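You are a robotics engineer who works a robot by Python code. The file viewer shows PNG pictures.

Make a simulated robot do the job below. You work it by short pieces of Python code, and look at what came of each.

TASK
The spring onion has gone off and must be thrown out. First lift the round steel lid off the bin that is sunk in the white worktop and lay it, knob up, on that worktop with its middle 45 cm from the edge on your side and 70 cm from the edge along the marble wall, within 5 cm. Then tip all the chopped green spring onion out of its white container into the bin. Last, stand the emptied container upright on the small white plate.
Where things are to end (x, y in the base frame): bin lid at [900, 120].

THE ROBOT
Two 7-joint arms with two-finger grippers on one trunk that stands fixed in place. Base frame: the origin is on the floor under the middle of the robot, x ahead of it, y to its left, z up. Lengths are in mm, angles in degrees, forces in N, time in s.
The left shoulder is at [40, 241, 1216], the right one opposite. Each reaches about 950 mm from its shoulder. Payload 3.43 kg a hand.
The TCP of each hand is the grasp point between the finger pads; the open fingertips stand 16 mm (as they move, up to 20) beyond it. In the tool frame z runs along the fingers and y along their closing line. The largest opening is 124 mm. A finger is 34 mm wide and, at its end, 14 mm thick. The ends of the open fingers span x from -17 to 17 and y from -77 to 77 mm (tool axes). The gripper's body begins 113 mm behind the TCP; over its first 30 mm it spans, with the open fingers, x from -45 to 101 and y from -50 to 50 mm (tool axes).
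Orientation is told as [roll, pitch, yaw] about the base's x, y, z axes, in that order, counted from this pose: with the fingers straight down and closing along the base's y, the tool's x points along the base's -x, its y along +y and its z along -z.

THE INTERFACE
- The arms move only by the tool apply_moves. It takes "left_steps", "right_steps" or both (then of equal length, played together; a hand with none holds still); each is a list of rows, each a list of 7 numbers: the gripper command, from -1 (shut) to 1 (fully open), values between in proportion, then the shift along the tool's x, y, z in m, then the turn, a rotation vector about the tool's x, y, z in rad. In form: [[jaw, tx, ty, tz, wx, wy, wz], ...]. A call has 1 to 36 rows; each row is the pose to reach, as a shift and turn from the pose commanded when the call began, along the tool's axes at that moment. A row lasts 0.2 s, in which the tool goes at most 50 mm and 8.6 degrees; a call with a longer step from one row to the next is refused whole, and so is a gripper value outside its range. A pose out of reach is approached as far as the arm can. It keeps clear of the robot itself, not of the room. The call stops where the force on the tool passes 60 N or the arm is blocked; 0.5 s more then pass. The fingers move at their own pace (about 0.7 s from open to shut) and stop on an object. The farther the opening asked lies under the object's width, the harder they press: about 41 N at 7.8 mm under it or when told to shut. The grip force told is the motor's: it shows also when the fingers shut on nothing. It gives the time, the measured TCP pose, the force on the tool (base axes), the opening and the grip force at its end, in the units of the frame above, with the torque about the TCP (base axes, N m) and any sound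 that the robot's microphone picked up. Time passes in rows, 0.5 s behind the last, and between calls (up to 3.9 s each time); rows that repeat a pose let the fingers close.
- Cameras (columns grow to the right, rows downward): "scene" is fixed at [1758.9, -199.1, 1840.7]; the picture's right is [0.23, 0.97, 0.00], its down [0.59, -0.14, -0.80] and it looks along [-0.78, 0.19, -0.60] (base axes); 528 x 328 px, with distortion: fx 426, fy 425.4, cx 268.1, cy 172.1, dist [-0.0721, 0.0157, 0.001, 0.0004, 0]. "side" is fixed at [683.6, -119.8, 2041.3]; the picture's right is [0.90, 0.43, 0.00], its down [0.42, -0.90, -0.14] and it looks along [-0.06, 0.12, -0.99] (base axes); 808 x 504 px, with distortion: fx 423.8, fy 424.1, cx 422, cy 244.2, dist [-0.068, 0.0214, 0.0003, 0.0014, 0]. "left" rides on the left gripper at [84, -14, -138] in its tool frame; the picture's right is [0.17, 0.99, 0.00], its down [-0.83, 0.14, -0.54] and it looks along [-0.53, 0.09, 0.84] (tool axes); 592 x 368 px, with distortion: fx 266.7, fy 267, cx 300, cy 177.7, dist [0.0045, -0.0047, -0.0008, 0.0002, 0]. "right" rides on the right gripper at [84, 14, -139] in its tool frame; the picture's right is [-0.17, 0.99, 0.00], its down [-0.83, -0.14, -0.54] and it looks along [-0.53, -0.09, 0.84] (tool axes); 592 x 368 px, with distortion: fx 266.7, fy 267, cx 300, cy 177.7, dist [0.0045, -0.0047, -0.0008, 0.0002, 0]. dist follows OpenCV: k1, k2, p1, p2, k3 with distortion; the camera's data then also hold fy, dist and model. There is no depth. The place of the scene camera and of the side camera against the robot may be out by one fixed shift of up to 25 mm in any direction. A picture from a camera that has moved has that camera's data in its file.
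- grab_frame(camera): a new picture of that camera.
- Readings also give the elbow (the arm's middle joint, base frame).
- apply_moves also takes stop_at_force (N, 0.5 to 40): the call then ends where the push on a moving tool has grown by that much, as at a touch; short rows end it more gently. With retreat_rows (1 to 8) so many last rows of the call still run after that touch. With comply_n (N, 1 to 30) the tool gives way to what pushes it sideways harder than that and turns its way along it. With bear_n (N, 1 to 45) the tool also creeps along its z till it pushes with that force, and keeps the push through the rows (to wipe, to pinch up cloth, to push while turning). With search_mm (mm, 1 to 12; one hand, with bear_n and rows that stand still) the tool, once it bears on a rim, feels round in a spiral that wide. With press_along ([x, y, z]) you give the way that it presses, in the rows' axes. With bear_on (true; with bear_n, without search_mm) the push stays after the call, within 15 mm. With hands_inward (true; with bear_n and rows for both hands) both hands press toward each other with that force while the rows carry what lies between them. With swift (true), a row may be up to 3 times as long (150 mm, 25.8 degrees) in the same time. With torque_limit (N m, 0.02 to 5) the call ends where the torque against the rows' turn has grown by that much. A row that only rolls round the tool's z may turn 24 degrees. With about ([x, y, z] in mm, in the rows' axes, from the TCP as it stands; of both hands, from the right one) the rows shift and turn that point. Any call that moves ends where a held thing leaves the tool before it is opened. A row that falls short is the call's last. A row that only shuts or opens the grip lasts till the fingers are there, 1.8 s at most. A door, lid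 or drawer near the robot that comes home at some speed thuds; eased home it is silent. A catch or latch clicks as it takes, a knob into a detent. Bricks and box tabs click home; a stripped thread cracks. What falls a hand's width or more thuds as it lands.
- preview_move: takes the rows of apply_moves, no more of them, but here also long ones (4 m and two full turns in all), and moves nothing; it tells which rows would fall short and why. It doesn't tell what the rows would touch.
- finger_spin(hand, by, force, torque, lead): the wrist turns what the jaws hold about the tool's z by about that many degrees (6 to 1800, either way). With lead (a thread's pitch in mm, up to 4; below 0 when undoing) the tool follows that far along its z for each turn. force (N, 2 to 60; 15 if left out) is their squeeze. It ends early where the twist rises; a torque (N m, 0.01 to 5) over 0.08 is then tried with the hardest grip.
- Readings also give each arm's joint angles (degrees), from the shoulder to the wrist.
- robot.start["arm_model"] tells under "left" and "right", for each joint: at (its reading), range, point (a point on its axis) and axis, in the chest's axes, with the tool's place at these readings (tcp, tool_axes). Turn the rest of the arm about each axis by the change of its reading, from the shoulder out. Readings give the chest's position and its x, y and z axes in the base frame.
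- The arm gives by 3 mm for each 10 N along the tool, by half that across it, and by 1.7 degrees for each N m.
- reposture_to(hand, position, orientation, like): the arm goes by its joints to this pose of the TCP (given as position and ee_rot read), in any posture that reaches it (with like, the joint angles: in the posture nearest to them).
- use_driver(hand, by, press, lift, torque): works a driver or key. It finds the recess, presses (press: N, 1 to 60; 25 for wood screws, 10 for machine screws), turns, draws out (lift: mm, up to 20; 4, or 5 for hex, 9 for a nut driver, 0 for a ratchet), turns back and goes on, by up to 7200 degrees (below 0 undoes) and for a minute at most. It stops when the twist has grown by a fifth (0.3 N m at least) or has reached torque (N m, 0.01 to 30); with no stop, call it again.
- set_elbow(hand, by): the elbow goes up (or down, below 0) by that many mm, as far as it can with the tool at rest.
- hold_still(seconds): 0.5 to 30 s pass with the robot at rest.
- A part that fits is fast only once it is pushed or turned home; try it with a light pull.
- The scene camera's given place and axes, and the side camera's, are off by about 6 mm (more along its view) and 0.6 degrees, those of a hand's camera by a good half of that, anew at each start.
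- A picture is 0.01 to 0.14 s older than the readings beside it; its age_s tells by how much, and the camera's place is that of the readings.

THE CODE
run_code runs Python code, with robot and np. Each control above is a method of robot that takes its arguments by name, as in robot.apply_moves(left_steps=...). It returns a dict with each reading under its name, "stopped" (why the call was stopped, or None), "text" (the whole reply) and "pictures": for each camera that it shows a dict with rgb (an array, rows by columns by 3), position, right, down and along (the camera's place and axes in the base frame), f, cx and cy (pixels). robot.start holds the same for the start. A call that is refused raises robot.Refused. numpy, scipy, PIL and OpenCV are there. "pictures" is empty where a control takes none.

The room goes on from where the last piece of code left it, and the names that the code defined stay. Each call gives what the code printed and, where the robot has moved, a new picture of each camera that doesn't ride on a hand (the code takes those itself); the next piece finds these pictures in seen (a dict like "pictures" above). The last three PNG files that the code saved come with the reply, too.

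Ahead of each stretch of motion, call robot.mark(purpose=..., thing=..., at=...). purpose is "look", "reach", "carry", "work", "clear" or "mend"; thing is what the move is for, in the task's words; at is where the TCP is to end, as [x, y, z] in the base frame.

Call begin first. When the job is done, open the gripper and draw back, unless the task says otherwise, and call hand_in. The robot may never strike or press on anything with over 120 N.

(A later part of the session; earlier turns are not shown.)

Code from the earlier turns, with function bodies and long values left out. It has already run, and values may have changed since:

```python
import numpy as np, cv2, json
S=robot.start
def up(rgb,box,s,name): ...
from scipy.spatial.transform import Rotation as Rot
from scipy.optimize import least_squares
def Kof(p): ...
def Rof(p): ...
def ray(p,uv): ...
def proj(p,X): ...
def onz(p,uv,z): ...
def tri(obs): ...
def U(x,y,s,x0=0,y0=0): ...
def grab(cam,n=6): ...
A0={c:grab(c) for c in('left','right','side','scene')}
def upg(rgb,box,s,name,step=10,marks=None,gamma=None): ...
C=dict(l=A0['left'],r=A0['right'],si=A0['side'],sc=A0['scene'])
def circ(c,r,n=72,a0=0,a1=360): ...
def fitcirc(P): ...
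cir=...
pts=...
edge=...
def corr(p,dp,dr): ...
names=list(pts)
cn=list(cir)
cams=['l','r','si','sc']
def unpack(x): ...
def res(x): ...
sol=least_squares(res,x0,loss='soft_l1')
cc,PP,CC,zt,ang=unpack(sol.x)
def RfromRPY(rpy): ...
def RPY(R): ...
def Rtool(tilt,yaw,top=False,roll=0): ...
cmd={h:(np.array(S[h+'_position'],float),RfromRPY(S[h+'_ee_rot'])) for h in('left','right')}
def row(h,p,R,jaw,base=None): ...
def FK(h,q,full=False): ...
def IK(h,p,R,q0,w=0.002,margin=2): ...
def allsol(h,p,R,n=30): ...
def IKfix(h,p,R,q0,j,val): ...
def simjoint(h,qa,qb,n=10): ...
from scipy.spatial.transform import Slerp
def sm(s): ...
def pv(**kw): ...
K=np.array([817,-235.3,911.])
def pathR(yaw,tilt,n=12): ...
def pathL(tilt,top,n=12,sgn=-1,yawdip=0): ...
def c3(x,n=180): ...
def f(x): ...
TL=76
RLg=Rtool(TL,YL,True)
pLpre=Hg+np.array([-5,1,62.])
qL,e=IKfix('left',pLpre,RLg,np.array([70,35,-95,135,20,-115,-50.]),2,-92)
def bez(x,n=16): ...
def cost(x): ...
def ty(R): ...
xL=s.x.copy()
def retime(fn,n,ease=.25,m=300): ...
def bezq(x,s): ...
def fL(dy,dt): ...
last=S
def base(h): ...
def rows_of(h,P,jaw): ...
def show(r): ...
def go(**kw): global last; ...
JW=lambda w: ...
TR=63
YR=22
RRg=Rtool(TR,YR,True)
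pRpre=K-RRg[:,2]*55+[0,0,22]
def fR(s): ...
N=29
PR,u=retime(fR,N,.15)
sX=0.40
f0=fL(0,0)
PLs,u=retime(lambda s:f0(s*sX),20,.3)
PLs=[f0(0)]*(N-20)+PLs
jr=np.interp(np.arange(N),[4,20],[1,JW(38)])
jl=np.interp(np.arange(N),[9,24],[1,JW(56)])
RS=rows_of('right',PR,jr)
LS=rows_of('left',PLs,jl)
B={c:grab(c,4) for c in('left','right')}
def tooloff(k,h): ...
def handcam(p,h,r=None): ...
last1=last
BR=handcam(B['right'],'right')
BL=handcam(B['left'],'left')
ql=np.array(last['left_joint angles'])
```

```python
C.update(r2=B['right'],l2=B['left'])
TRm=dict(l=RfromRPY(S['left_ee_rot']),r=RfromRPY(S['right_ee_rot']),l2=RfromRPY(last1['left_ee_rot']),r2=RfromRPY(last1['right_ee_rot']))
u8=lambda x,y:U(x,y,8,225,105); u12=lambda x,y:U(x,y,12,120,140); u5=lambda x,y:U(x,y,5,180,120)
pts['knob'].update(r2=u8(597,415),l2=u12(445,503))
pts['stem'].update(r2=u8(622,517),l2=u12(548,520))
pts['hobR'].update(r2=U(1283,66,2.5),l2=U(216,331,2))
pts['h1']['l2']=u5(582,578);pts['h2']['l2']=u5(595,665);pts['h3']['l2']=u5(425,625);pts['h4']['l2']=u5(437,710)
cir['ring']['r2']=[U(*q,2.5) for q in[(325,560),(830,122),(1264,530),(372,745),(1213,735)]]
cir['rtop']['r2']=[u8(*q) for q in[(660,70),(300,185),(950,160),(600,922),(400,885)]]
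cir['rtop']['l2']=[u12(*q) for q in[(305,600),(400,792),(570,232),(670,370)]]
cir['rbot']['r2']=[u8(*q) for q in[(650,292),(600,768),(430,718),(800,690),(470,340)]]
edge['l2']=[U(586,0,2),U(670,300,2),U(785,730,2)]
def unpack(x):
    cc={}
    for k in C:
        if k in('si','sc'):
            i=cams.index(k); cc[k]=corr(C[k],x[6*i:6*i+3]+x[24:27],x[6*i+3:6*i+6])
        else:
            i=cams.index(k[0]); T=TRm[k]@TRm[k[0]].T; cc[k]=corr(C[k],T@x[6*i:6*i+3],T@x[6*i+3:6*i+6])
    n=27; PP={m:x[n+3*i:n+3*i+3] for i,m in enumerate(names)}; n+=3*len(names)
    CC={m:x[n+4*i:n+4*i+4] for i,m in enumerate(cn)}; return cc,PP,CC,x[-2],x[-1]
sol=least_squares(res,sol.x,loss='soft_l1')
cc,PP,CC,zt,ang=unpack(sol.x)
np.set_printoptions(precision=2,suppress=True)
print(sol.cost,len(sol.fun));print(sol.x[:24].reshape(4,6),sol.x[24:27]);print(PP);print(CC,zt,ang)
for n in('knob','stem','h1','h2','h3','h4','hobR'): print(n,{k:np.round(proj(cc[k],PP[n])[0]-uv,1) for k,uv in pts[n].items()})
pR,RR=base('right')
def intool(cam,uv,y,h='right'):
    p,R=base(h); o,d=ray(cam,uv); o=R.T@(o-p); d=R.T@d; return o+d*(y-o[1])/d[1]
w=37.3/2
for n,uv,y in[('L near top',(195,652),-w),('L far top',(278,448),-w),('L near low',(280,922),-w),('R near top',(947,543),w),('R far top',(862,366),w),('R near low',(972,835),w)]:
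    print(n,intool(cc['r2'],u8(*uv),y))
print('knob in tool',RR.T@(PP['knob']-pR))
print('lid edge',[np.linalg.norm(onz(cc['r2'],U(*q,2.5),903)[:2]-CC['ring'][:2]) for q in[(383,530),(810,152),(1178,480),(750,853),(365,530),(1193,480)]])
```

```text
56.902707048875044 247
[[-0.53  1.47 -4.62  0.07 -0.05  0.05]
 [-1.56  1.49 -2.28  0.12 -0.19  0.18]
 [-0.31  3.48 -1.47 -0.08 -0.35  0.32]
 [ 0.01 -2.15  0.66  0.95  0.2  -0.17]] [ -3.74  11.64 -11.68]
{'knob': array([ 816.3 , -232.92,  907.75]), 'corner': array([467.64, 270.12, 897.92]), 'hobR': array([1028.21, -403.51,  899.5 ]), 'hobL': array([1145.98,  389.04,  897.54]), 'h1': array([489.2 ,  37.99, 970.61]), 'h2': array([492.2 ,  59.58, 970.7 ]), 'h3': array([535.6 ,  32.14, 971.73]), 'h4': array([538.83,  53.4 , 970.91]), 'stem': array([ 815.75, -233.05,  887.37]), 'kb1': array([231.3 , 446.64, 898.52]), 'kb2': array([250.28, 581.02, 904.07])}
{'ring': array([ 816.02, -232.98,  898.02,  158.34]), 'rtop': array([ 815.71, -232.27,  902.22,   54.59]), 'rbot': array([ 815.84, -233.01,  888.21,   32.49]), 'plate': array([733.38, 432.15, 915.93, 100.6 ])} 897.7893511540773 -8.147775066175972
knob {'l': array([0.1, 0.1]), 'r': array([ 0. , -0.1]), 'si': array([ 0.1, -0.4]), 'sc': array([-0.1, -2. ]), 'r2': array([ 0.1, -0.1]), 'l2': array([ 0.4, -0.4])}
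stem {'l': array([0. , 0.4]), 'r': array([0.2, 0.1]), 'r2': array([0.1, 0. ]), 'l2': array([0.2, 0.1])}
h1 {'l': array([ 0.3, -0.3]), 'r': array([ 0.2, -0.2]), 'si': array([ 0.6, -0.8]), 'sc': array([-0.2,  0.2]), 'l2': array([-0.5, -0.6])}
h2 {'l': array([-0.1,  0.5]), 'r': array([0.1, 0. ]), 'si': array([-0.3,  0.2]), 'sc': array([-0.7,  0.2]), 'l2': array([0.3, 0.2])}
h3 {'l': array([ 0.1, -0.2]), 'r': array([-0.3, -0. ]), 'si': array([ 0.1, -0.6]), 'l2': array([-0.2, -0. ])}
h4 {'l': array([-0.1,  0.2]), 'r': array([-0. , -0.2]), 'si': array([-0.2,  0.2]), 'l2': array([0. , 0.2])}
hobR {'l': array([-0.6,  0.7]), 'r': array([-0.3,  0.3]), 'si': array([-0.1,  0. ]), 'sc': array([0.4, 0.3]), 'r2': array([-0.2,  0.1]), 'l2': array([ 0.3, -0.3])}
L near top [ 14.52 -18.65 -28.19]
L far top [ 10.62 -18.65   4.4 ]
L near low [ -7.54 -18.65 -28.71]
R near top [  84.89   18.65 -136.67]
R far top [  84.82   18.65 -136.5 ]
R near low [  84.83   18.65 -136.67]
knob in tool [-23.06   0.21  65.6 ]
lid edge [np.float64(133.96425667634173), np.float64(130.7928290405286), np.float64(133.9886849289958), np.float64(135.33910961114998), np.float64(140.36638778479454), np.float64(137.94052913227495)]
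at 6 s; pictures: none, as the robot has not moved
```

```python
def symm(cam,uvL,uvR,w,h='right'):
    p,R=base(h)
    f=lambda x:np.r_[proj(cam,p+R@np.array([x[0],x[2]-w,x[1]]))[0]-uvL,proj(cam,p+R@np.array([x[0],x[2]+w,x[1]]))[0]-uvR]
    s=least_squares(f,[0,0,0.]); return s.x,s.fun
for n,a,b in[('near top',(195,652),(947,543)),('far top',(278,448),(862,366)),('near low',(280,922),(972,835))]:
    print(n,symm(cc['r2'],u8(*a),u8(*b),w))
K=np.array([816.1,-233.0,907.7])
Hg=np.array([507,46.4,956.]); pLpre=Hg+np.array([-4,1,66.])
qq,e=IKfix('left',pLpre,RLg,qL,2,-72);print(qq,e)
robot.mark(purpose='reach',thing='white container of spring onion',at=[float(v) for v in np.round(pLpre)])
try:
    r=robot.reposture_to(hand='left',position=[float(v) for v in pLpre],orientation=[float(v) for v in RPY(RLg)],like=[float(v) for v in qq]); last=r; show(r)
    D={c:grab(c,4) for c in('left',)}
    upg(D['left']['rgb'],(0,0,592,368),2.5,'l.png')
except robot.Refused as e: print('refused',e)
```

```text
near top (array([ 28.81, -49.9 ,   7.47]), array([-0.06, -0.45,  0.06,  0.43]))
far top (array([ 22.42, -18.13,   5.93]), array([ 0.02,  0.11, -0.02, -0.11]))
near low (array([ 10.9 , -50.19,   7.41]), array([-0.01, -0.11,  0.01,  0.1 ]))
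[  40.55   29.59  -72.    138.33   13.85 -111.77  -76.83] 9.880750501563167e-13
t 11.6 stopped None
left [503.9, 46.9, 1022.9] tilt,yaw [75.8  -8.43] F [-0.4, 0.1, -1.0] T [0.03, 0.05, 0.05] w 56.0 0.0 
   q [80.7, 29.0, -110.0, 138.3, 37.8, -126.8, -31.7] el [368.2, 396.6, 1153.0]
right [771.5, -250.7, 958.1] tilt,yaw [63.   22.08] F [-0.2, -0.4, 0.2] T [0.02, -0.01, -0.05] w 37.3 0.1 
   q [47.7, 42.4, -46.5, 85.3, -142.3, 41.3, 1.0] el [262.8, -466.9, 1041.0]
at 12 s; pictures: scene, side, l.png
```

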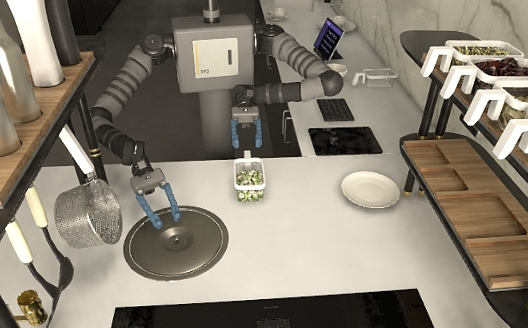

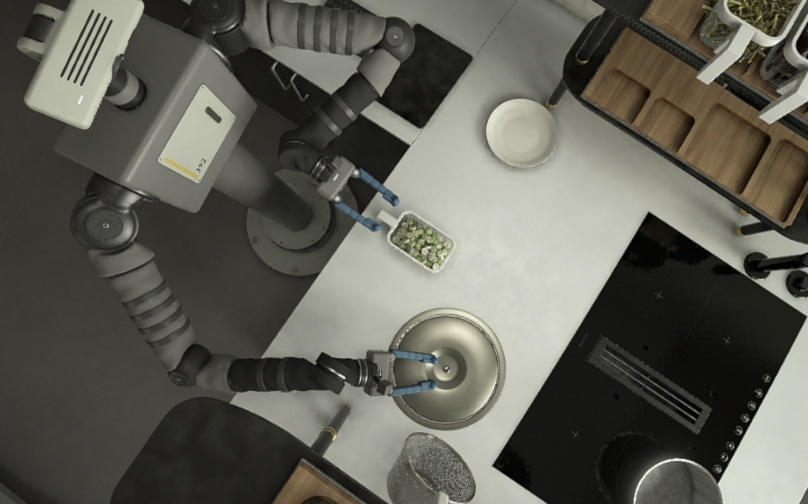

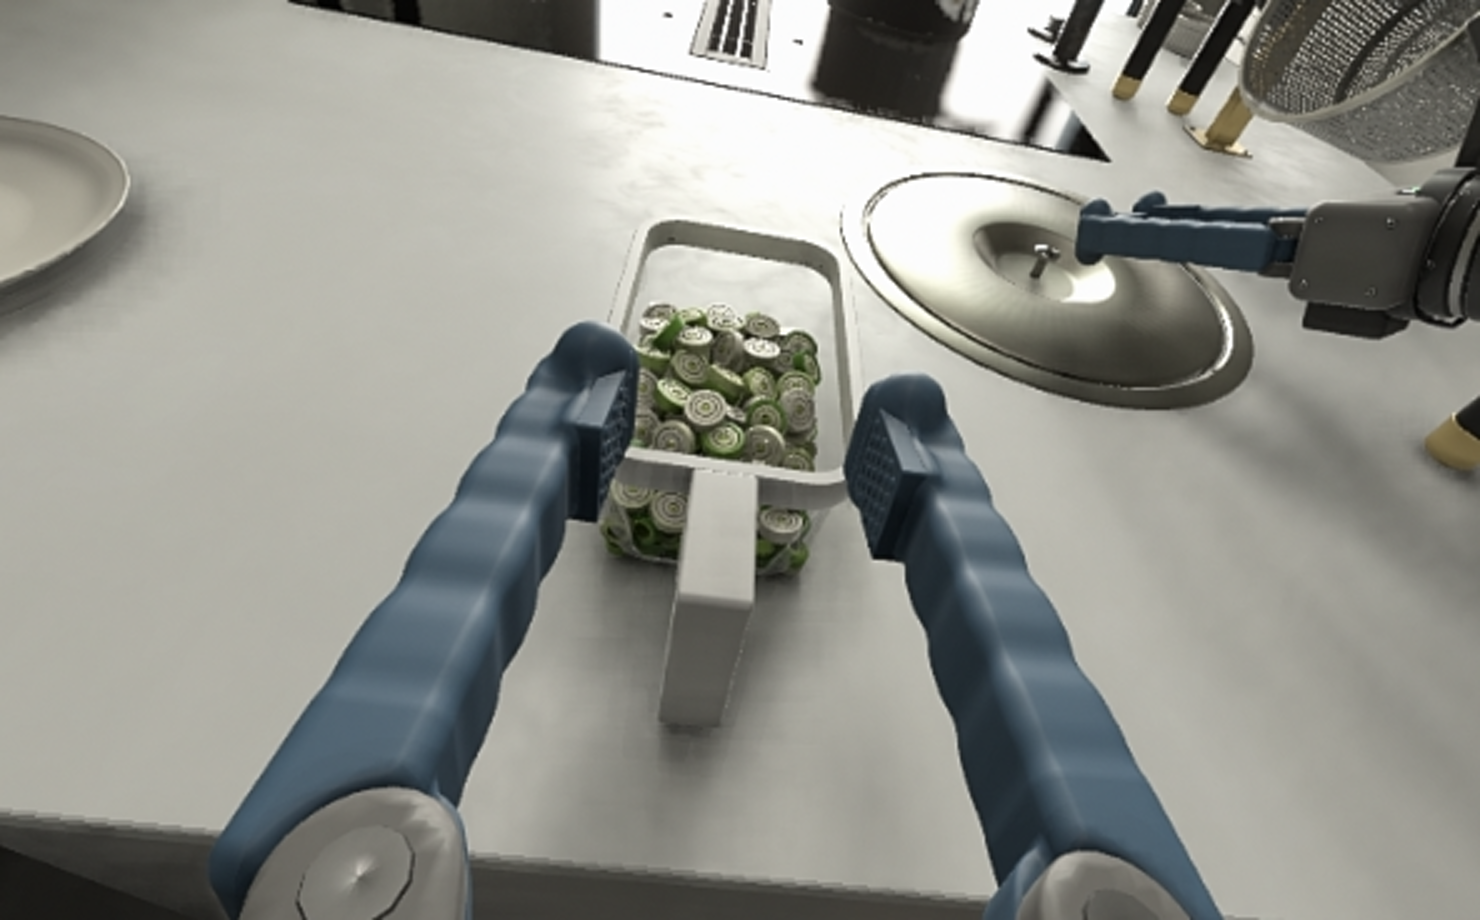

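```python
last2=last
upg(D['left']['rgb'],(205,120,400,300),7,'l.png',gamma=.75)
upg(A0['right']['rgb'],(155,110,460,245),5,'r.png',gamma=.6)
upg(D['left']['rgb'],(380,55,592,150),7,'l2.png',gamma=.8)
```

```text
at 12 s; pictures: l.png, r.png, l2.png
```

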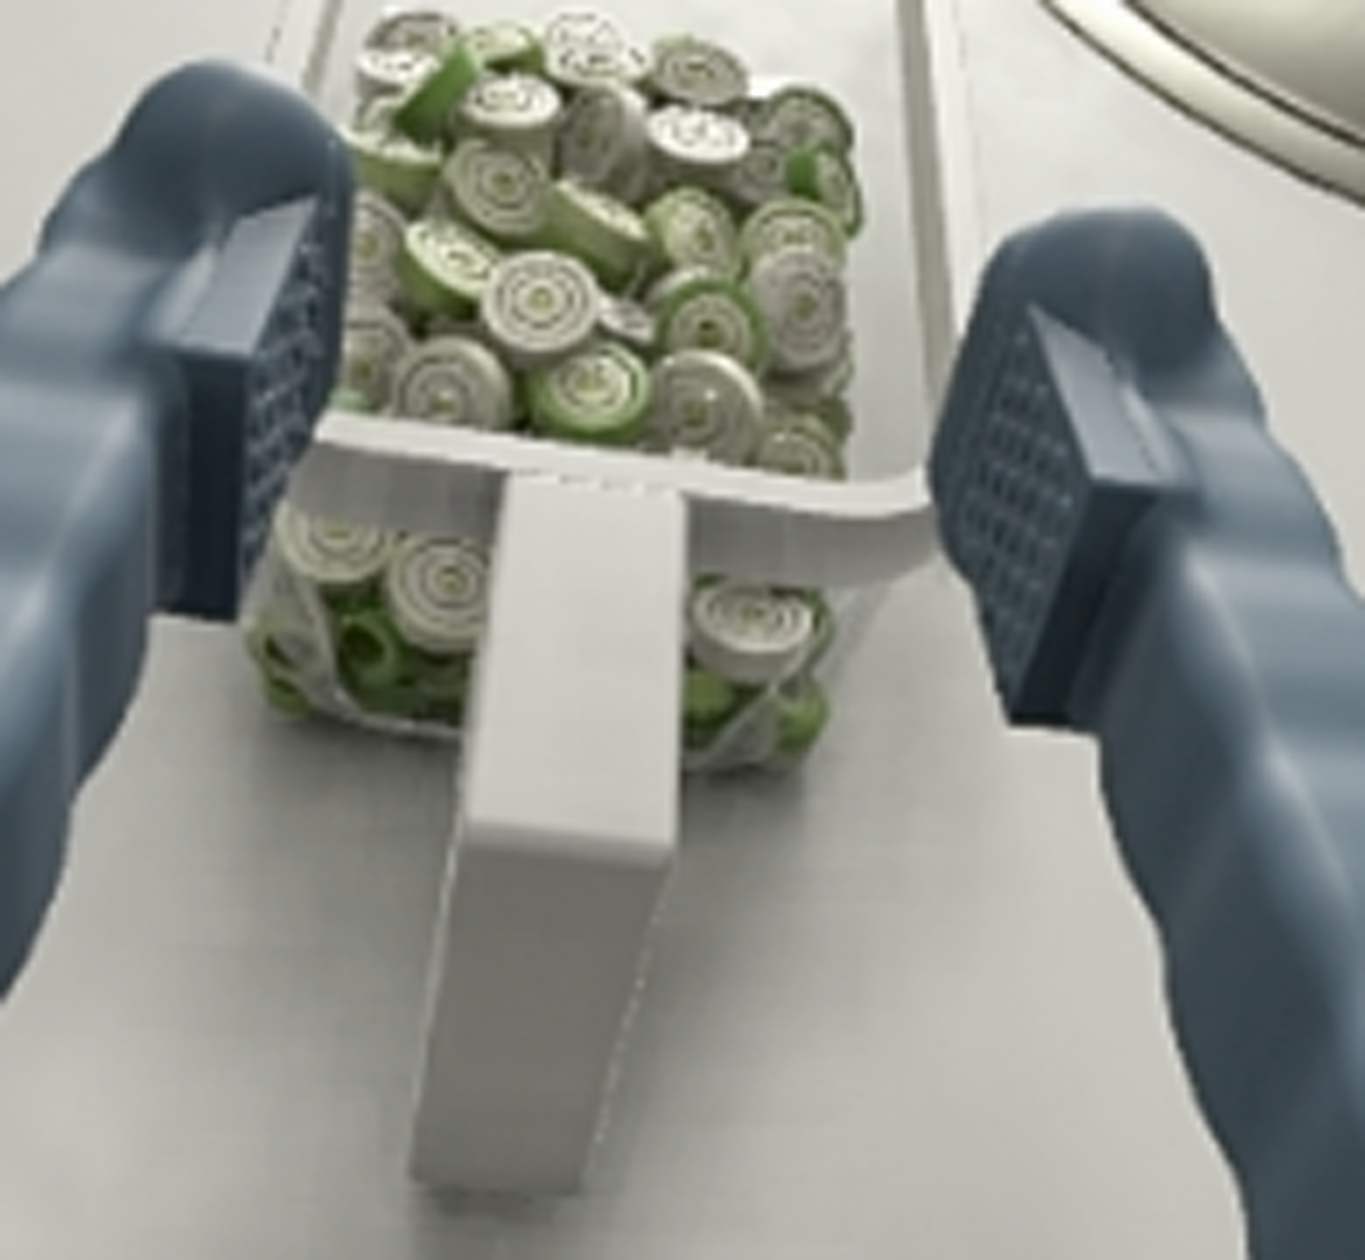

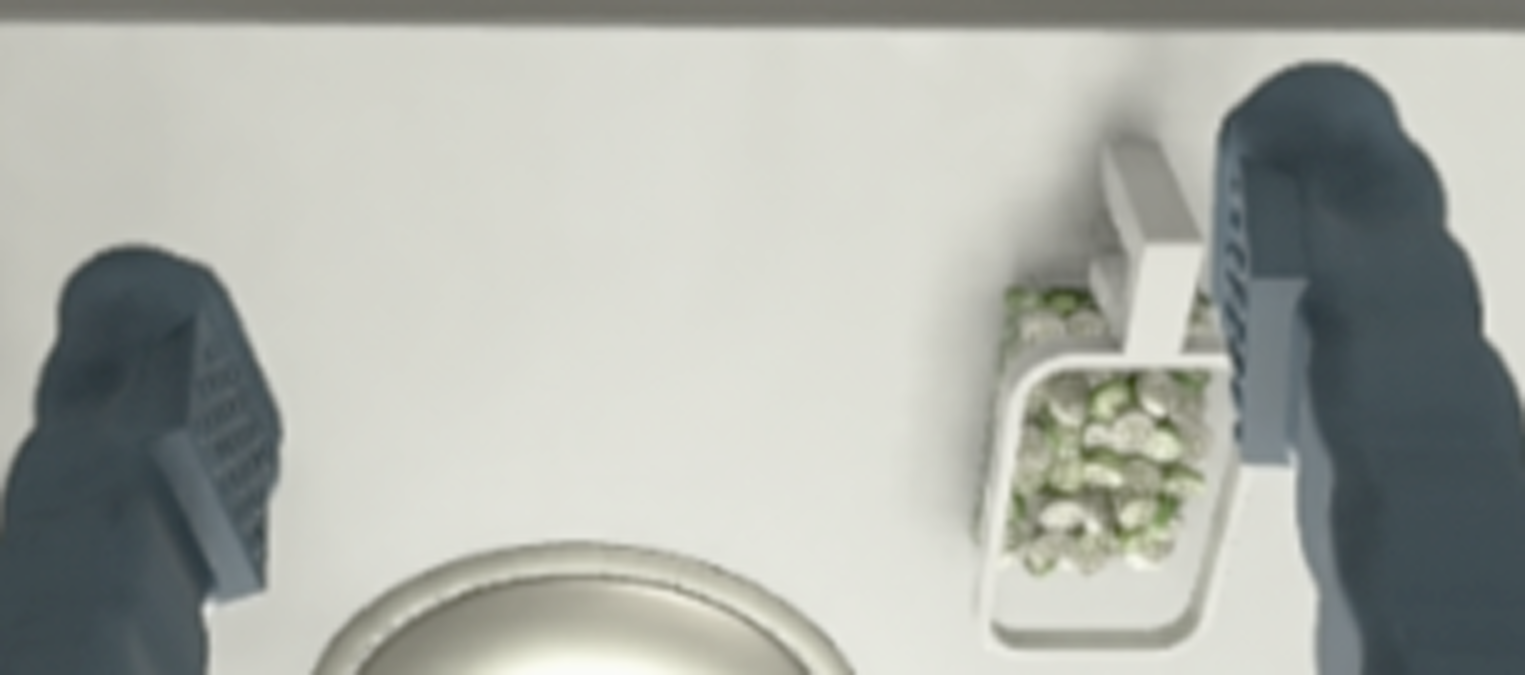

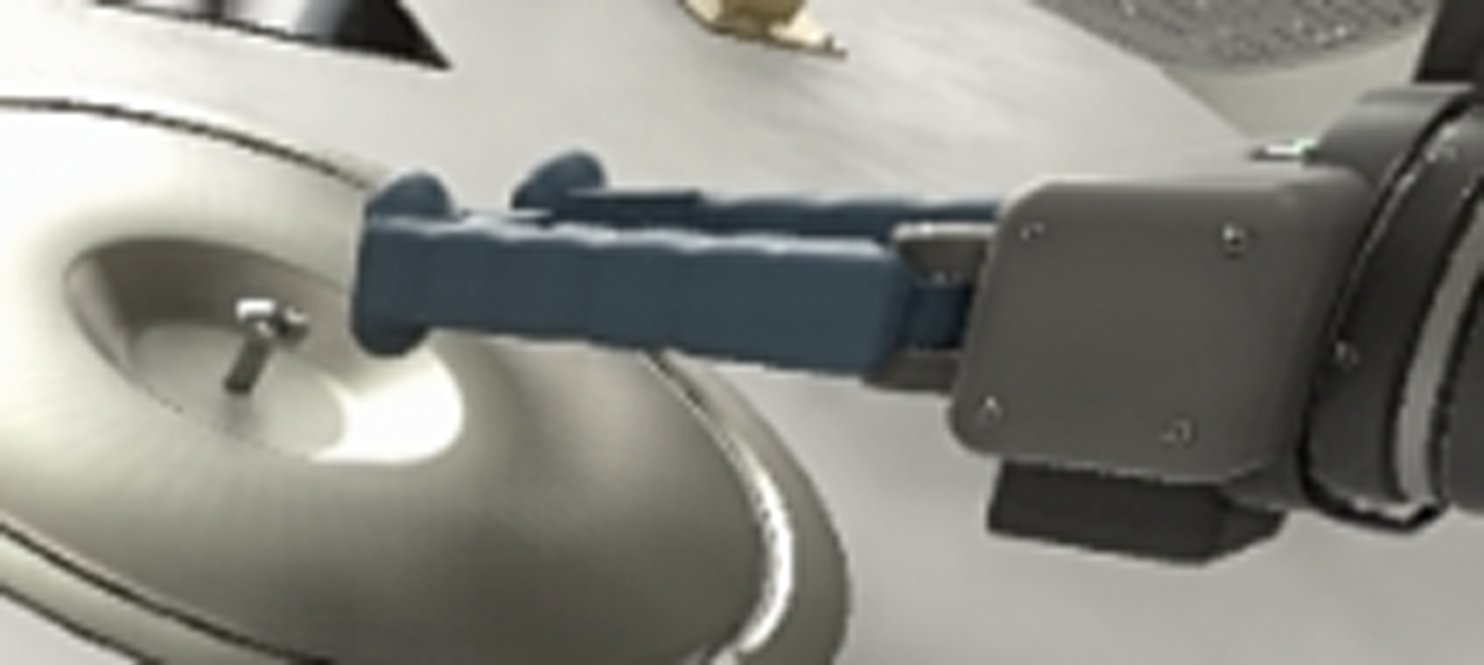

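```python
C['l3']=D['left']; TRm['l3']=RfromRPY(last2['left_ee_rot'])
u7=lambda x,y:U(x,y,7,205,120); ur=lambda x,y:U(x,y,5,155,110); uq=lambda x,y:U(x,y,7,380,55)
pts['h1']['l3']=u7(677,846);pts['h2']['l3']=u7(463,820);pts['h3']['l3']=u7(688,492);pts['h4']['l3']=u7(505,474)
pts['knob']['l3']=uq(272,316);pts['stem']['l3']=uq(238,386);pts['hobR']['l3']=uq(448,67)
cir['plate']['l3']=[U(*q,2.5) for q in[(131,183),(60,125),(100,228)]]
cir['ring']['l3']=[U(*q,2.5) for q in[(1253,345),(1150,409),(1000,375),(880,295)]]
fing={'r2':(last1,'right',[(u8(195,652),u8(947,543)),(u8(278,448),u8(862,366)),(u8(280,922),u8(972,835))]),
      'l3':(last2,'left',[(u7(250,355),u7(1088,481)),(u7(315,197),u7(1031,307)),(u7(238,618),u7(1010,722))]),
      'r':(S,'right',[(ur(185,428),ur(1250,279)),(ur(194,316),ur(1247,157)),(ur(266,590),ur(1240,463))]),
      'l2':(last1,'left',[(None,u5(907,345)),(None,u5(863,220)),(u5(293,443),u5(845,518))])}
nb=len(sol.x)
def res2(x):
    r=list(res(x[:nb])); cc=unpack(x[:nb])[0]; a=x[nb]
    for i,(k,(rd,h,F)) in enumerate(fing.items()):
        p=np.array(rd[h+'_position']);R=RfromRPY(rd[h+'_ee_rot']); zn,wn,zf,wf=x[nb+1+4*i:nb+5+4*i]
        for (xx,zz,ww),(ua,ub) in zip([(a,zn,wn),(a,zf,wf),(-a,zn,wn)],F):
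            for sg,uv in((-1,ua),(1,ub)):
                if uv is not None: r+=list((proj(cc[k],p+R@np.array([xx,sg*ww,zz]))[0]-uv)/.5)
    return np.array(r)
sol2=least_squares(res2,np.r_[sol.x,11.5,-24,24,2,22,-24,33,2,31,-24,60,2,62,-24,33,2,31],loss='soft_l1')
sol.x=sol2.x[:nb]
cc,PP,CC,zt,ang=unpack(sol.x)
print(sol2.cost,len(sol2.fun));print(sol.x[:24].reshape(4,6),sol.x[24:27]);print(PP);print(CC,zt,ang);print(sol2.x[nb],sol2.x[nb+1:].reshape(4,4));print(np.round(sol2.fun[-44:],1))
for n in('knob','stem','h1','h2','h3','h4','hobR'): print(n,{k:np.round(proj(cc[k],PP[n])[0]-uv,1) for k,uv in pts[n].items()})
pR,RR=base('right');print('knob in tool',RR.T@(PP['knob']-pR))
print('handle low',tri([(cc['l3'],u7(582,1188)),(cc['l2'],u5(735,588)),(cc['l'],U(1205,108,6,20,140)),(cc['r'],U(1055,112,6,200,120))]),tri([(cc['l3'],u7(410,1180)),(cc['l2'],u5(748,648)),(cc['l'],U(1268,122,6,20,140)),(cc['r'],U(1112,105,6,200,120))]))
```

```text
102.89553049711066 312
[[-0.72  0.57 -4.41  0.03 -0.03  0.2 ]
 [-2.24 -2.17 -2.7   0.37 -0.29  0.4 ]
 [ 1.15  2.5  -1.98 -0.02 -0.38  0.43]
 [-1.74 -1.45  0.99  1.01  0.2  -0.1 ]] [ -6.67  12.19 -13.99]
{'knob': array([ 814.84, -231.32,  909.78]), 'corner': array([466.5 , 269.36, 899.28]), 'hobR': array([1026.85, -401.4 ,  900.8 ]), 'hobL': array([1142.5 ,  389.11,  898.83]), 'h1': array([489.32,  37.52, 971.31]), 'h2': array([492.17,  59.1 , 971.66]), 'h3': array([535.37,  31.65, 972.21]), 'h4': array([538.55,  52.94, 971.  ]), 'stem': array([ 814.31, -231.51,  889.26]), 'kb1': array([230.25, 444.84, 899.5 ]), 'kb2': array([248.89, 579.45, 904.37])}
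{'ring': array([ 814.79, -231.55,  899.37,  157.49]), 'rtop': array([ 814.46, -230.85,  903.78,   54.27]), 'rbot': array([ 814.68, -231.58,  889.84,   32.35]), 'plate': array([731.17, 431.24, 917.8 , 100.22])} 899.1175824562736 -8.003455812642828
11.757420338835356 [[-22.39  25.13   3.65  22.04]
 [-22.52  30.47   3.02  30.17]
 [-24.18  54.65   0.51  62.56]
 [-24.37  29.09   0.42  28.45]]
[-6.9  0.  -1.8  1.3 -3.2  0.1 -3.1 -0.2 -6.1 -0.4 -2.  -0.5  0.1  1.2  0.5 -0.1 -0.4  0.1 -0.4 -0.1 -0.8 -0.1 -1.6 -0.7  3.  -0.3  1.3 -0.8  1.3 -0.5  1.4
  0.5  1.5  0.4  1.   0.4  1.  -0.6  0.  -0.   8.2  1.2  0.6 -0.4]
knob {'l': array([0.1, 0.2]), 'r': array([ 0.2, -0.1]), 'si': array([ 0.1, -0.5]), 'sc': array([-0.1, -2.2]), 'r2': array([ 0.3, -0.2]), 'l2': array([ 0.2, -0.4]), 'l3': array([-0. ,  0.4])}
stem {'l': array([0. , 0.4]), 'r': array([0.3, 0.2]), 'r2': array([0.3, 0.1]), 'l2': array([0.1, 0.1]), 'l3': array([-0.2, -0.1])}
h1 {'l': array([ 0.2, -0. ]), 'r': array([0.4, 0.1]), 'si': array([ 0.8, -0.6]), 'sc': array([-0.2,  0.4]), 'l2': array([-0.6, -0.8]), 'l3': array([-0. ,  0.2])}
h2 {'l': array([-0.2,  0.8]), 'r': array([0.4, 0.3]), 'si': array([-0.2,  0.3]), 'sc': array([-0.8,  0.4]), 'l2': array([ 0.1, -0.1]), 'l3': array([-0.1,  0.2])}
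h3 {'l': array([-0. , -0.2]), 'r': array([-0.2,  0. ]), 'si': array([ 0.2, -0.4]), 'l2': array([-0.1, -0.4]), 'l3': array([-0.2, -0.1])}
h4 {'l': array([-0.1,  0. ]), 'r': array([-0. , -0.3]), 'si': array([-0.1,  0.4]), 'l2': array([ 0.4, -0.1]), 'l3': array([-0.2, -0.3])}
hobR {'l': array([-0.6,  0.6]), 'r': array([-0.4,  0.4]), 'si': array([-0.1,  0.2]), 'sc': array([0.3, 0.4]), 'r2': array([-0.4,  0.3]), 'l2': array([ 0.2, -0.3]), 'l3': array([ 0.2, -0.5])}
knob in tool [-21.52  -1.71  64.21]
handle low (array([479.58,  39.79, 904.44]), [0.9669336617430455, 1.8826979524386103, 0.5055784981815288, 0.6058078305844805]) (array([481.12,  58.76, 904.09]), [1.3160012668998522, 1.130173263200901, 0.23307339214631934, 0.6141832025495595])
at 12 s; pictures: none, as the robot has not moved
```

```python
K=np.array([814.8,-231.3,909.6])
pRg=K-8*RRg[:,2]+4*RRg[:,0]-0.8*RRg[:,1]
YL=-7.8; RLg=Rtool(TL,YL,True); Hg=np.array([484.0,49.0,952.])
def line(h,pb,Rb,n,ease=.35):
    pa,Ra=base(h); sl=Slerp([0,1],Rot.from_matrix([Ra,Rb]))
    t=(np.arange(n)+.5)/n; v=np.minimum(1,np.minimum(t,1-t)/ease+.1); u=np.minimum(np.cumsum(v)/v.sum(),1)
    return [(pa+(np.array(pb)-pa)*s,sl(s).as_matrix()) for s in u]
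RS=rows_of('right',line('right',pRg,RRg,8),JW(38)); LS=rows_of('left',line('left',Hg,RLg,8),JW(56))
print(pRg,pv(left_steps=LS,right_steps=RS))
robot.mark(purpose='reach',thing='bin lid',at=[float(v) for v in np.round(pRg)])
r=go(left_steps=LS,right_steps=RS)
E={c:grab(c,3) for c in('left','right')}
def hc(p,h):
    i=cams.index(h[0]); T=base(h)[1]@TRm[h[0]].T; return corr(p,T@sol.x[6*i:6*i+3],T@sol.x[6*i+3:6*i+6])
def tp(h,X): p,R=base(h); return [p+R@np.array(x,float) for x in X]
upg(E['right']['rgb'],(215,95,385,245),7,'r.png',marks=proj(hc(E['right'],'right'),[K]+tp('right',[(0,0,0),(-4,0,8)])))
upg(E['left']['rgb'],(150,20,450,300),4,'l.png',marks=proj(hc(E['left'],'left'),[PP[k] for k in('h1','h2','h3','h4')]))
```

```text
[ 809.58 -232.55  916.8 ] every row is in reach
t 13.6 stopped None
left [484.0, 48.4, 951.2] tilt,yaw [76.   -7.67] F [-0.2, -0.1, 0.0] T [-0.01, 0.03, 0.0] w 56.0 0.0 
   q [73.0, 26.8, -117.5, 133.8, 28.7, -129.7, -26.3] el [358.7, 385.0, 1101.1]
right [809.3, -235.2, 915.6] tilt,yaw [62.9  21.91] F [0.2, 0.5, -0.3] T [0.02, 0.0, 0.04] w 37.3 0.1 
   q [49.4, 34.6, -48.2, 72.3, -139.2, 35.3, -3.8] el [295.5, -431.2, 1026.3]
  > left joints allow a turn about the tool's z of: [190.0, -320.0]
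  > right joints allow a turn about the tool's z of: [220.0, -240.0]
at 14 s; pictures: scene, side, r.png, l.png
```

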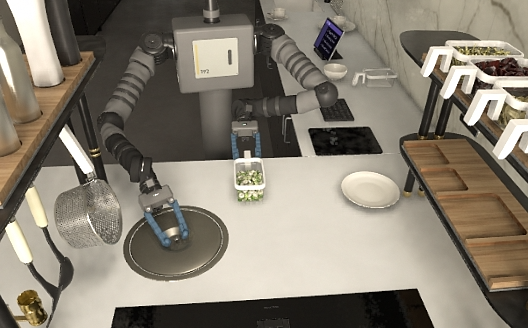

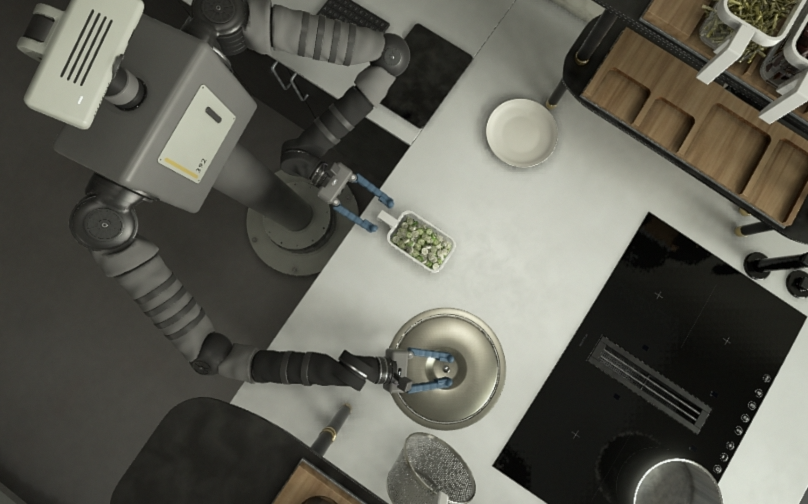

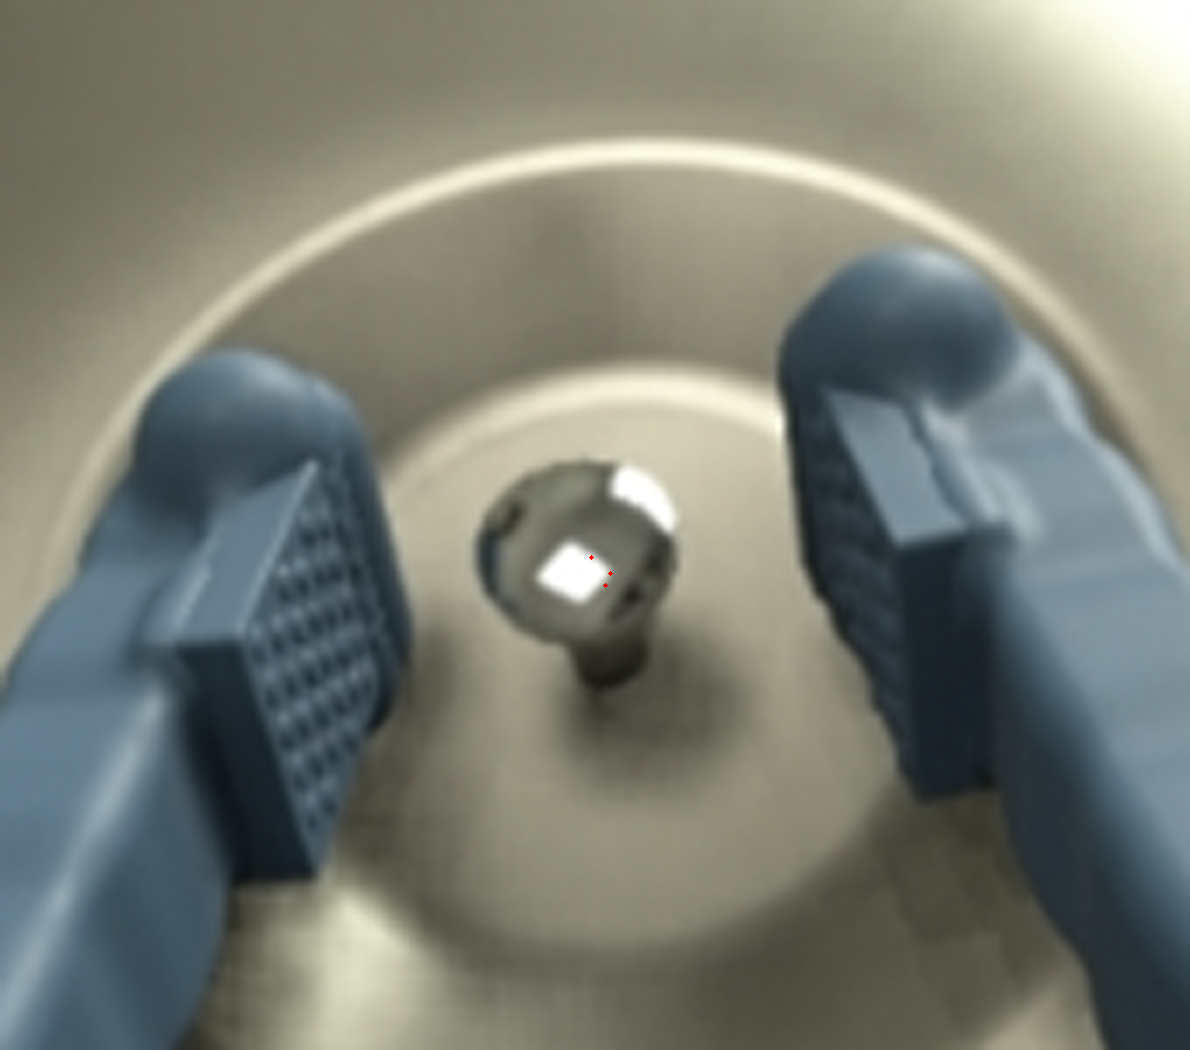

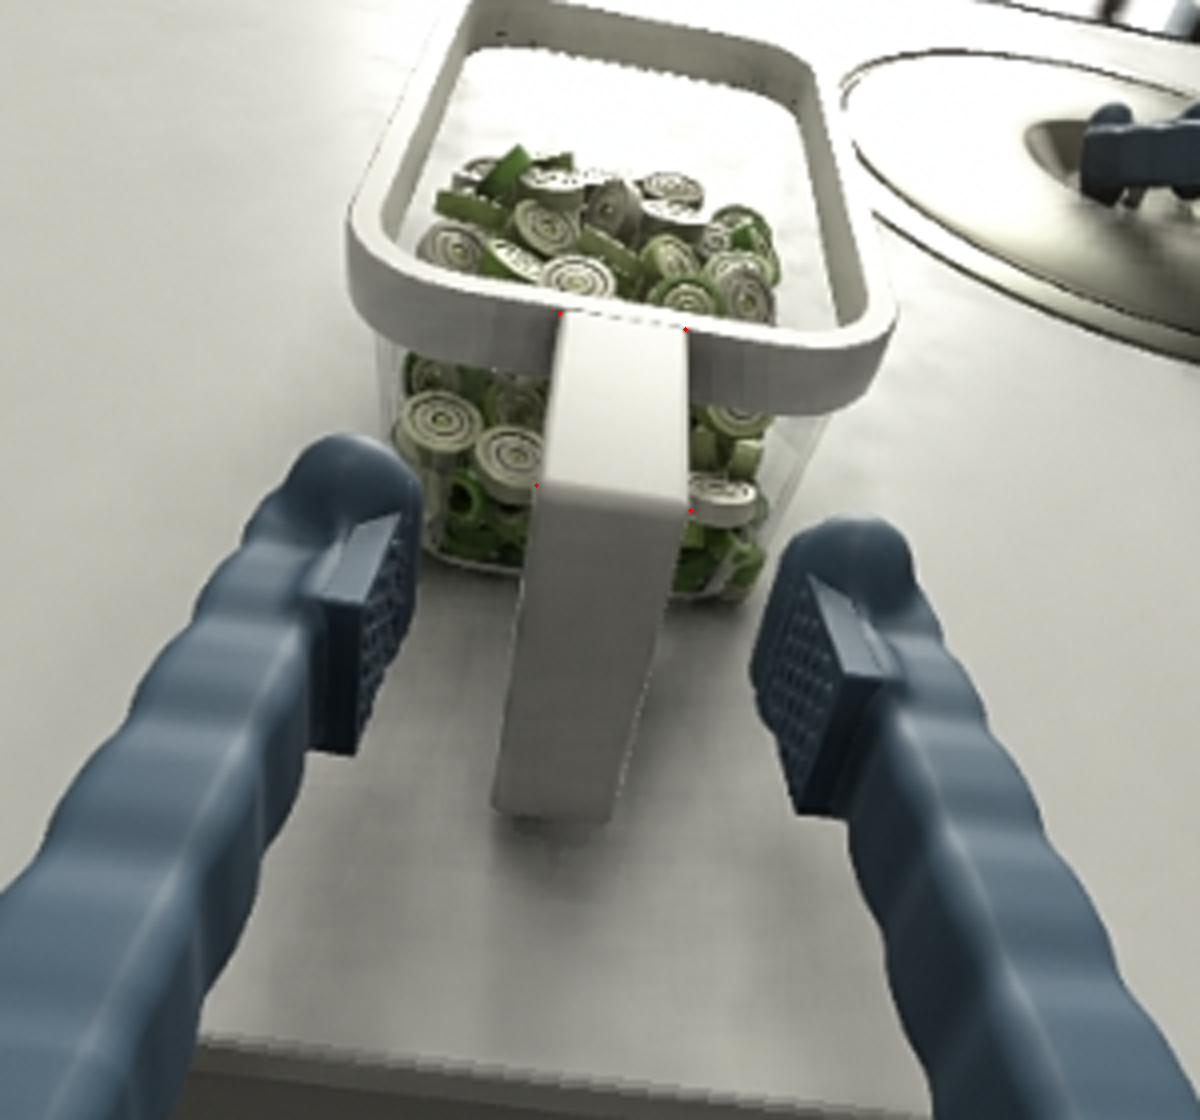

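```python
robot.mark(purpose='reach',thing='bin lid',at=[809.,-233.,916.])
r=go(left_steps=[[JW(44),0,.001,0.001,0,0,0],[-1,0,.001,0.001,0,0,0]],right_steps=[[JW(32),0,-.002,0.0005,0,0,0],[-1,0,-.002,0.0005,0,0,0]])
E={c:grab(c,3) for c in('left','right')}
upg(E['right']['rgb'],(215,95,385,245),7,'r.png')
upg(E['left']['rgb'],(150,20,480,300),4,'l.png')
```

```text
t 14.9 stopped None
left [484.7, 48.5, 949.9] tilt,yaw [76.1  -7.57] F [0.3, 0.3, 0.4] T [0.0, -0.07, -0.02] w 22.2 40.6 
   q [72.9, 26.6, -117.4, 133.5, 28.5, -129.6, -26.4] el [363.0, 381.2, 1101.1]
right [809.0, -233.5, 916.1] tilt,yaw [62.9 21.8] F [0.2, -1.6, 0.6] T [-0.02, 0.0, 0.02] w 18.3 40.8 
   q [49.3, 34.5, -48.1, 72.6, -139.9, 35.5, -3.3] el [291.2, -430.6, 1027.3]
  > left joints allow a turn about the tool's z of: [190.0, -320.0]
  > right joints allow a turn about the tool's z of: [220.0, -240.0]
at 15 s; pictures: scene, side, r.png, l.png
```

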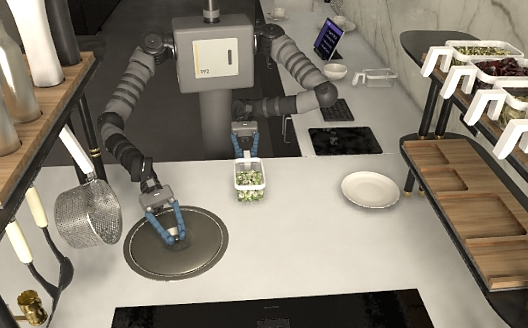

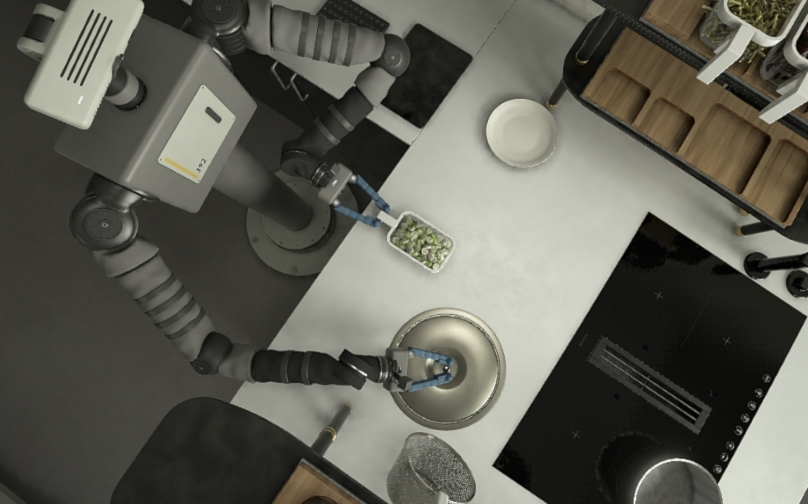

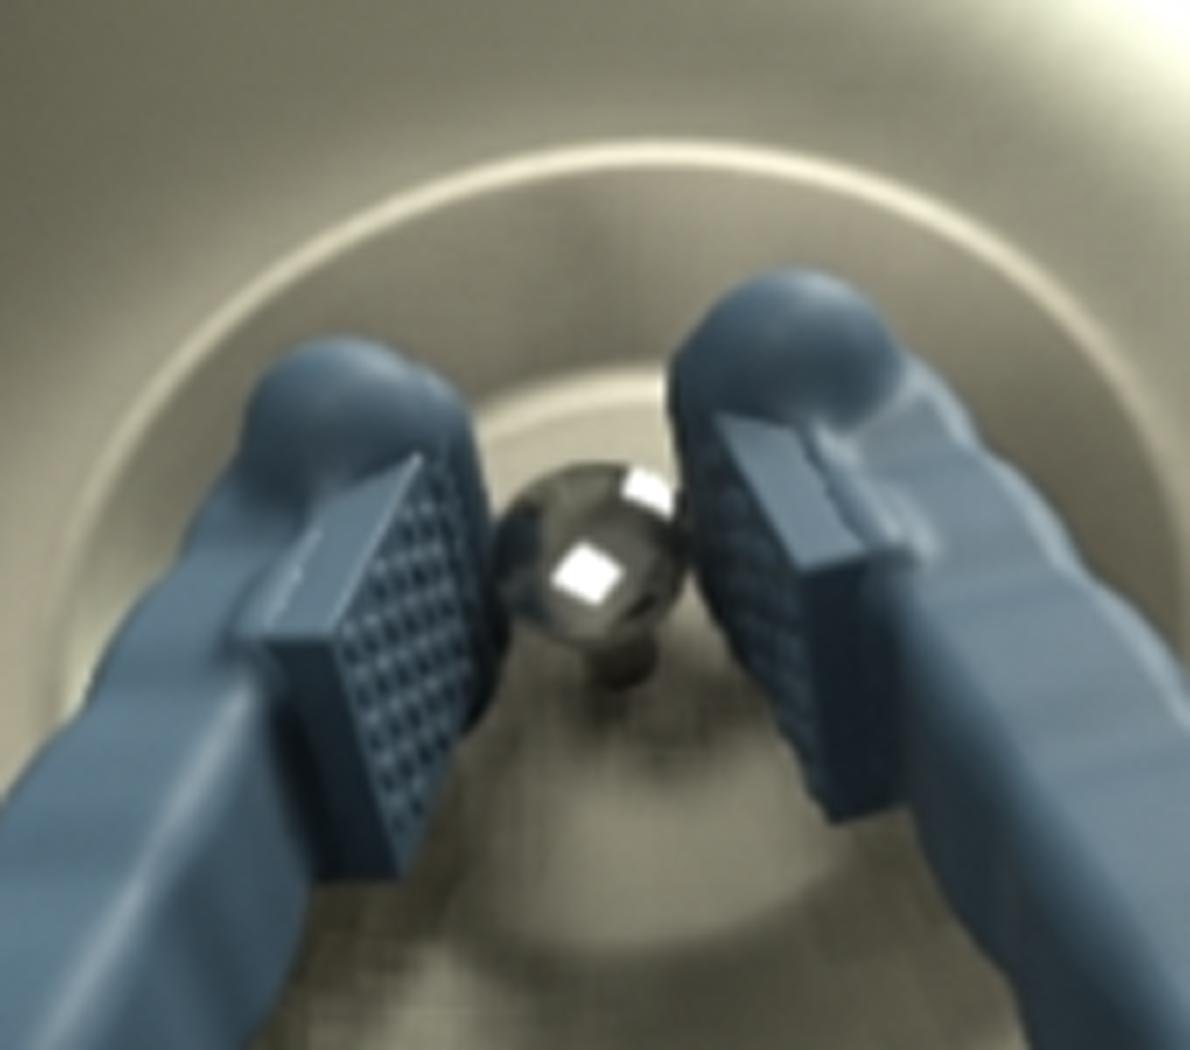

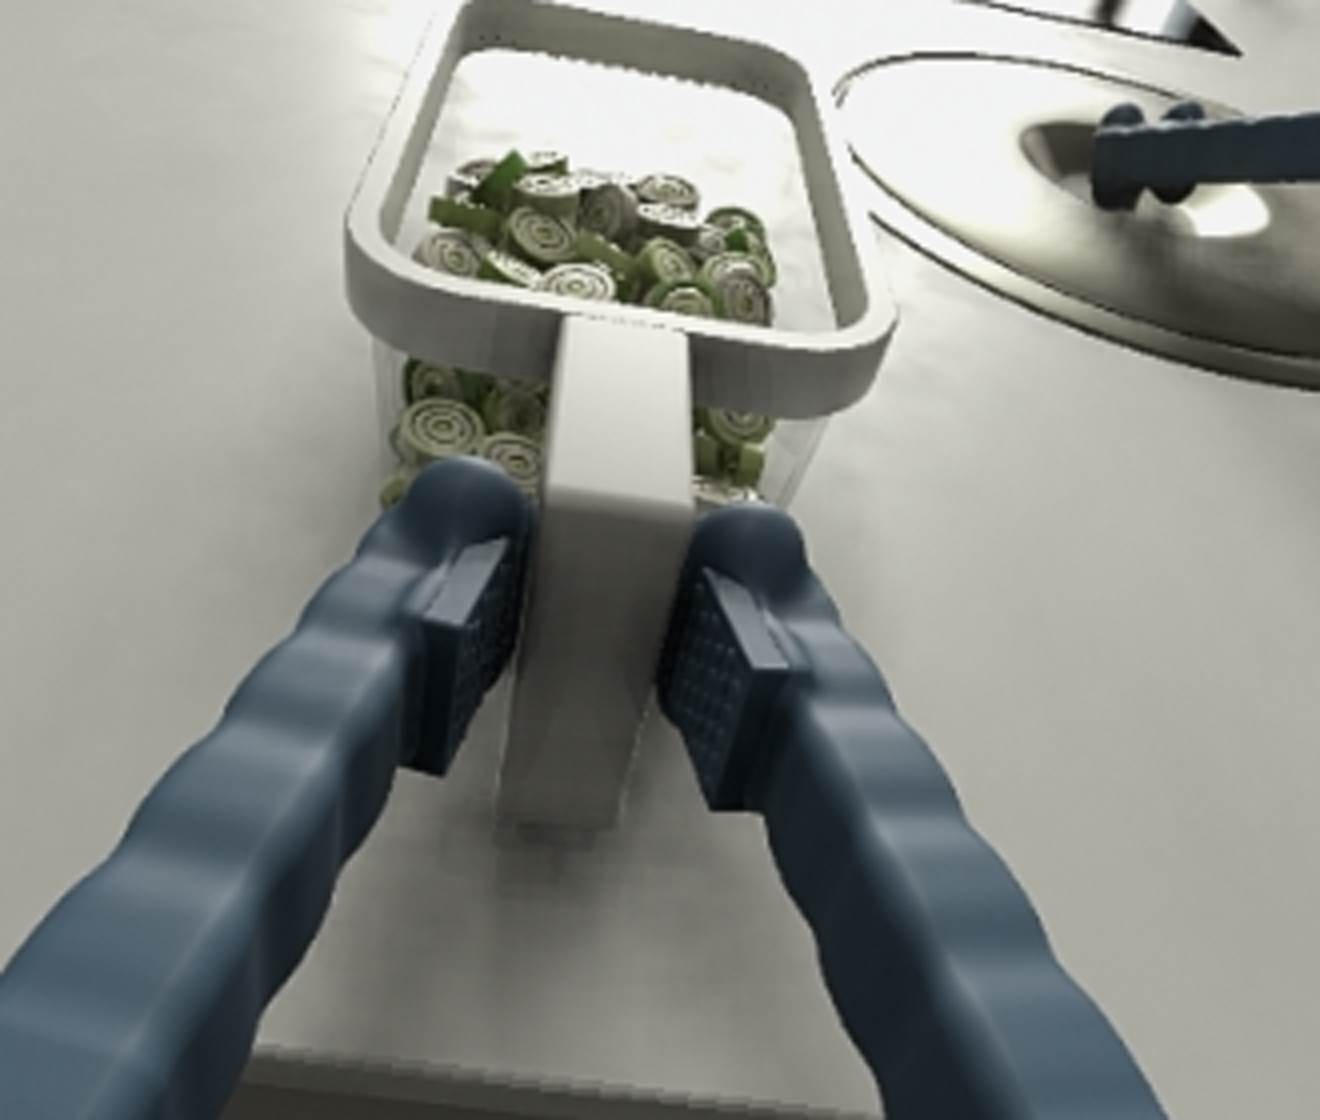

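```python
G0=dict(E); lastG=last
pRgr,RRgr=base('right'); pLgr,RLgr=base('left')
RS=rows_of('right',line('right',pRgr+[0,2,42],RRgr,7),-1); LS=rows_of('left',line('left',pLgr+[2,4,28],RLgr,7),-1)
print(pv(left_steps=LS,right_steps=RS))
robot.mark(purpose='carry',thing='bin lid',at=[float(v) for v in np.round(pRgr+[0,2,42])])
r=go(left_steps=LS,right_steps=RS)
E={c:grab(c,3) for c in('left','right')}
upg(E['right']['rgb'],(0,0,592,368),2,'r.png')
upg(E['left']['rgb'],(150,20,592,300),3.5,'l.png')
```

```text
every row is in reach
t 16.8 stopped None
left [486.7, 53.7, 978.1] tilt,yaw [75.9  -7.69] F [0.1, 0.4, -2.8] T [0.03, 0.37, 0.0] w 22.2 41.0 
   q [75.5, 28.1, -115.0, 136.8, 32.3, -130.3, -27.5] el [360.6, 387.9, 1119.5]
right [810.5, -229.7, 958.5] tilt,yaw [62.9 21.8] F [0.6, -0.3, -3.5] T [0.02, 0.01, 0.03] w 11.7 40.8 
   q [52.2, 35.8, -48.0, 76.1, -141.6, 40.9, -2.0] el [299.3, -439.2, 1042.3]
  > left joints allow a turn about the tool's z of: [190.0, -320.0]
  > right joints allow a turn about the tool's z of: [210.0, -250.0]
at 17 s; pictures: scene, side, r.png, l.png
```

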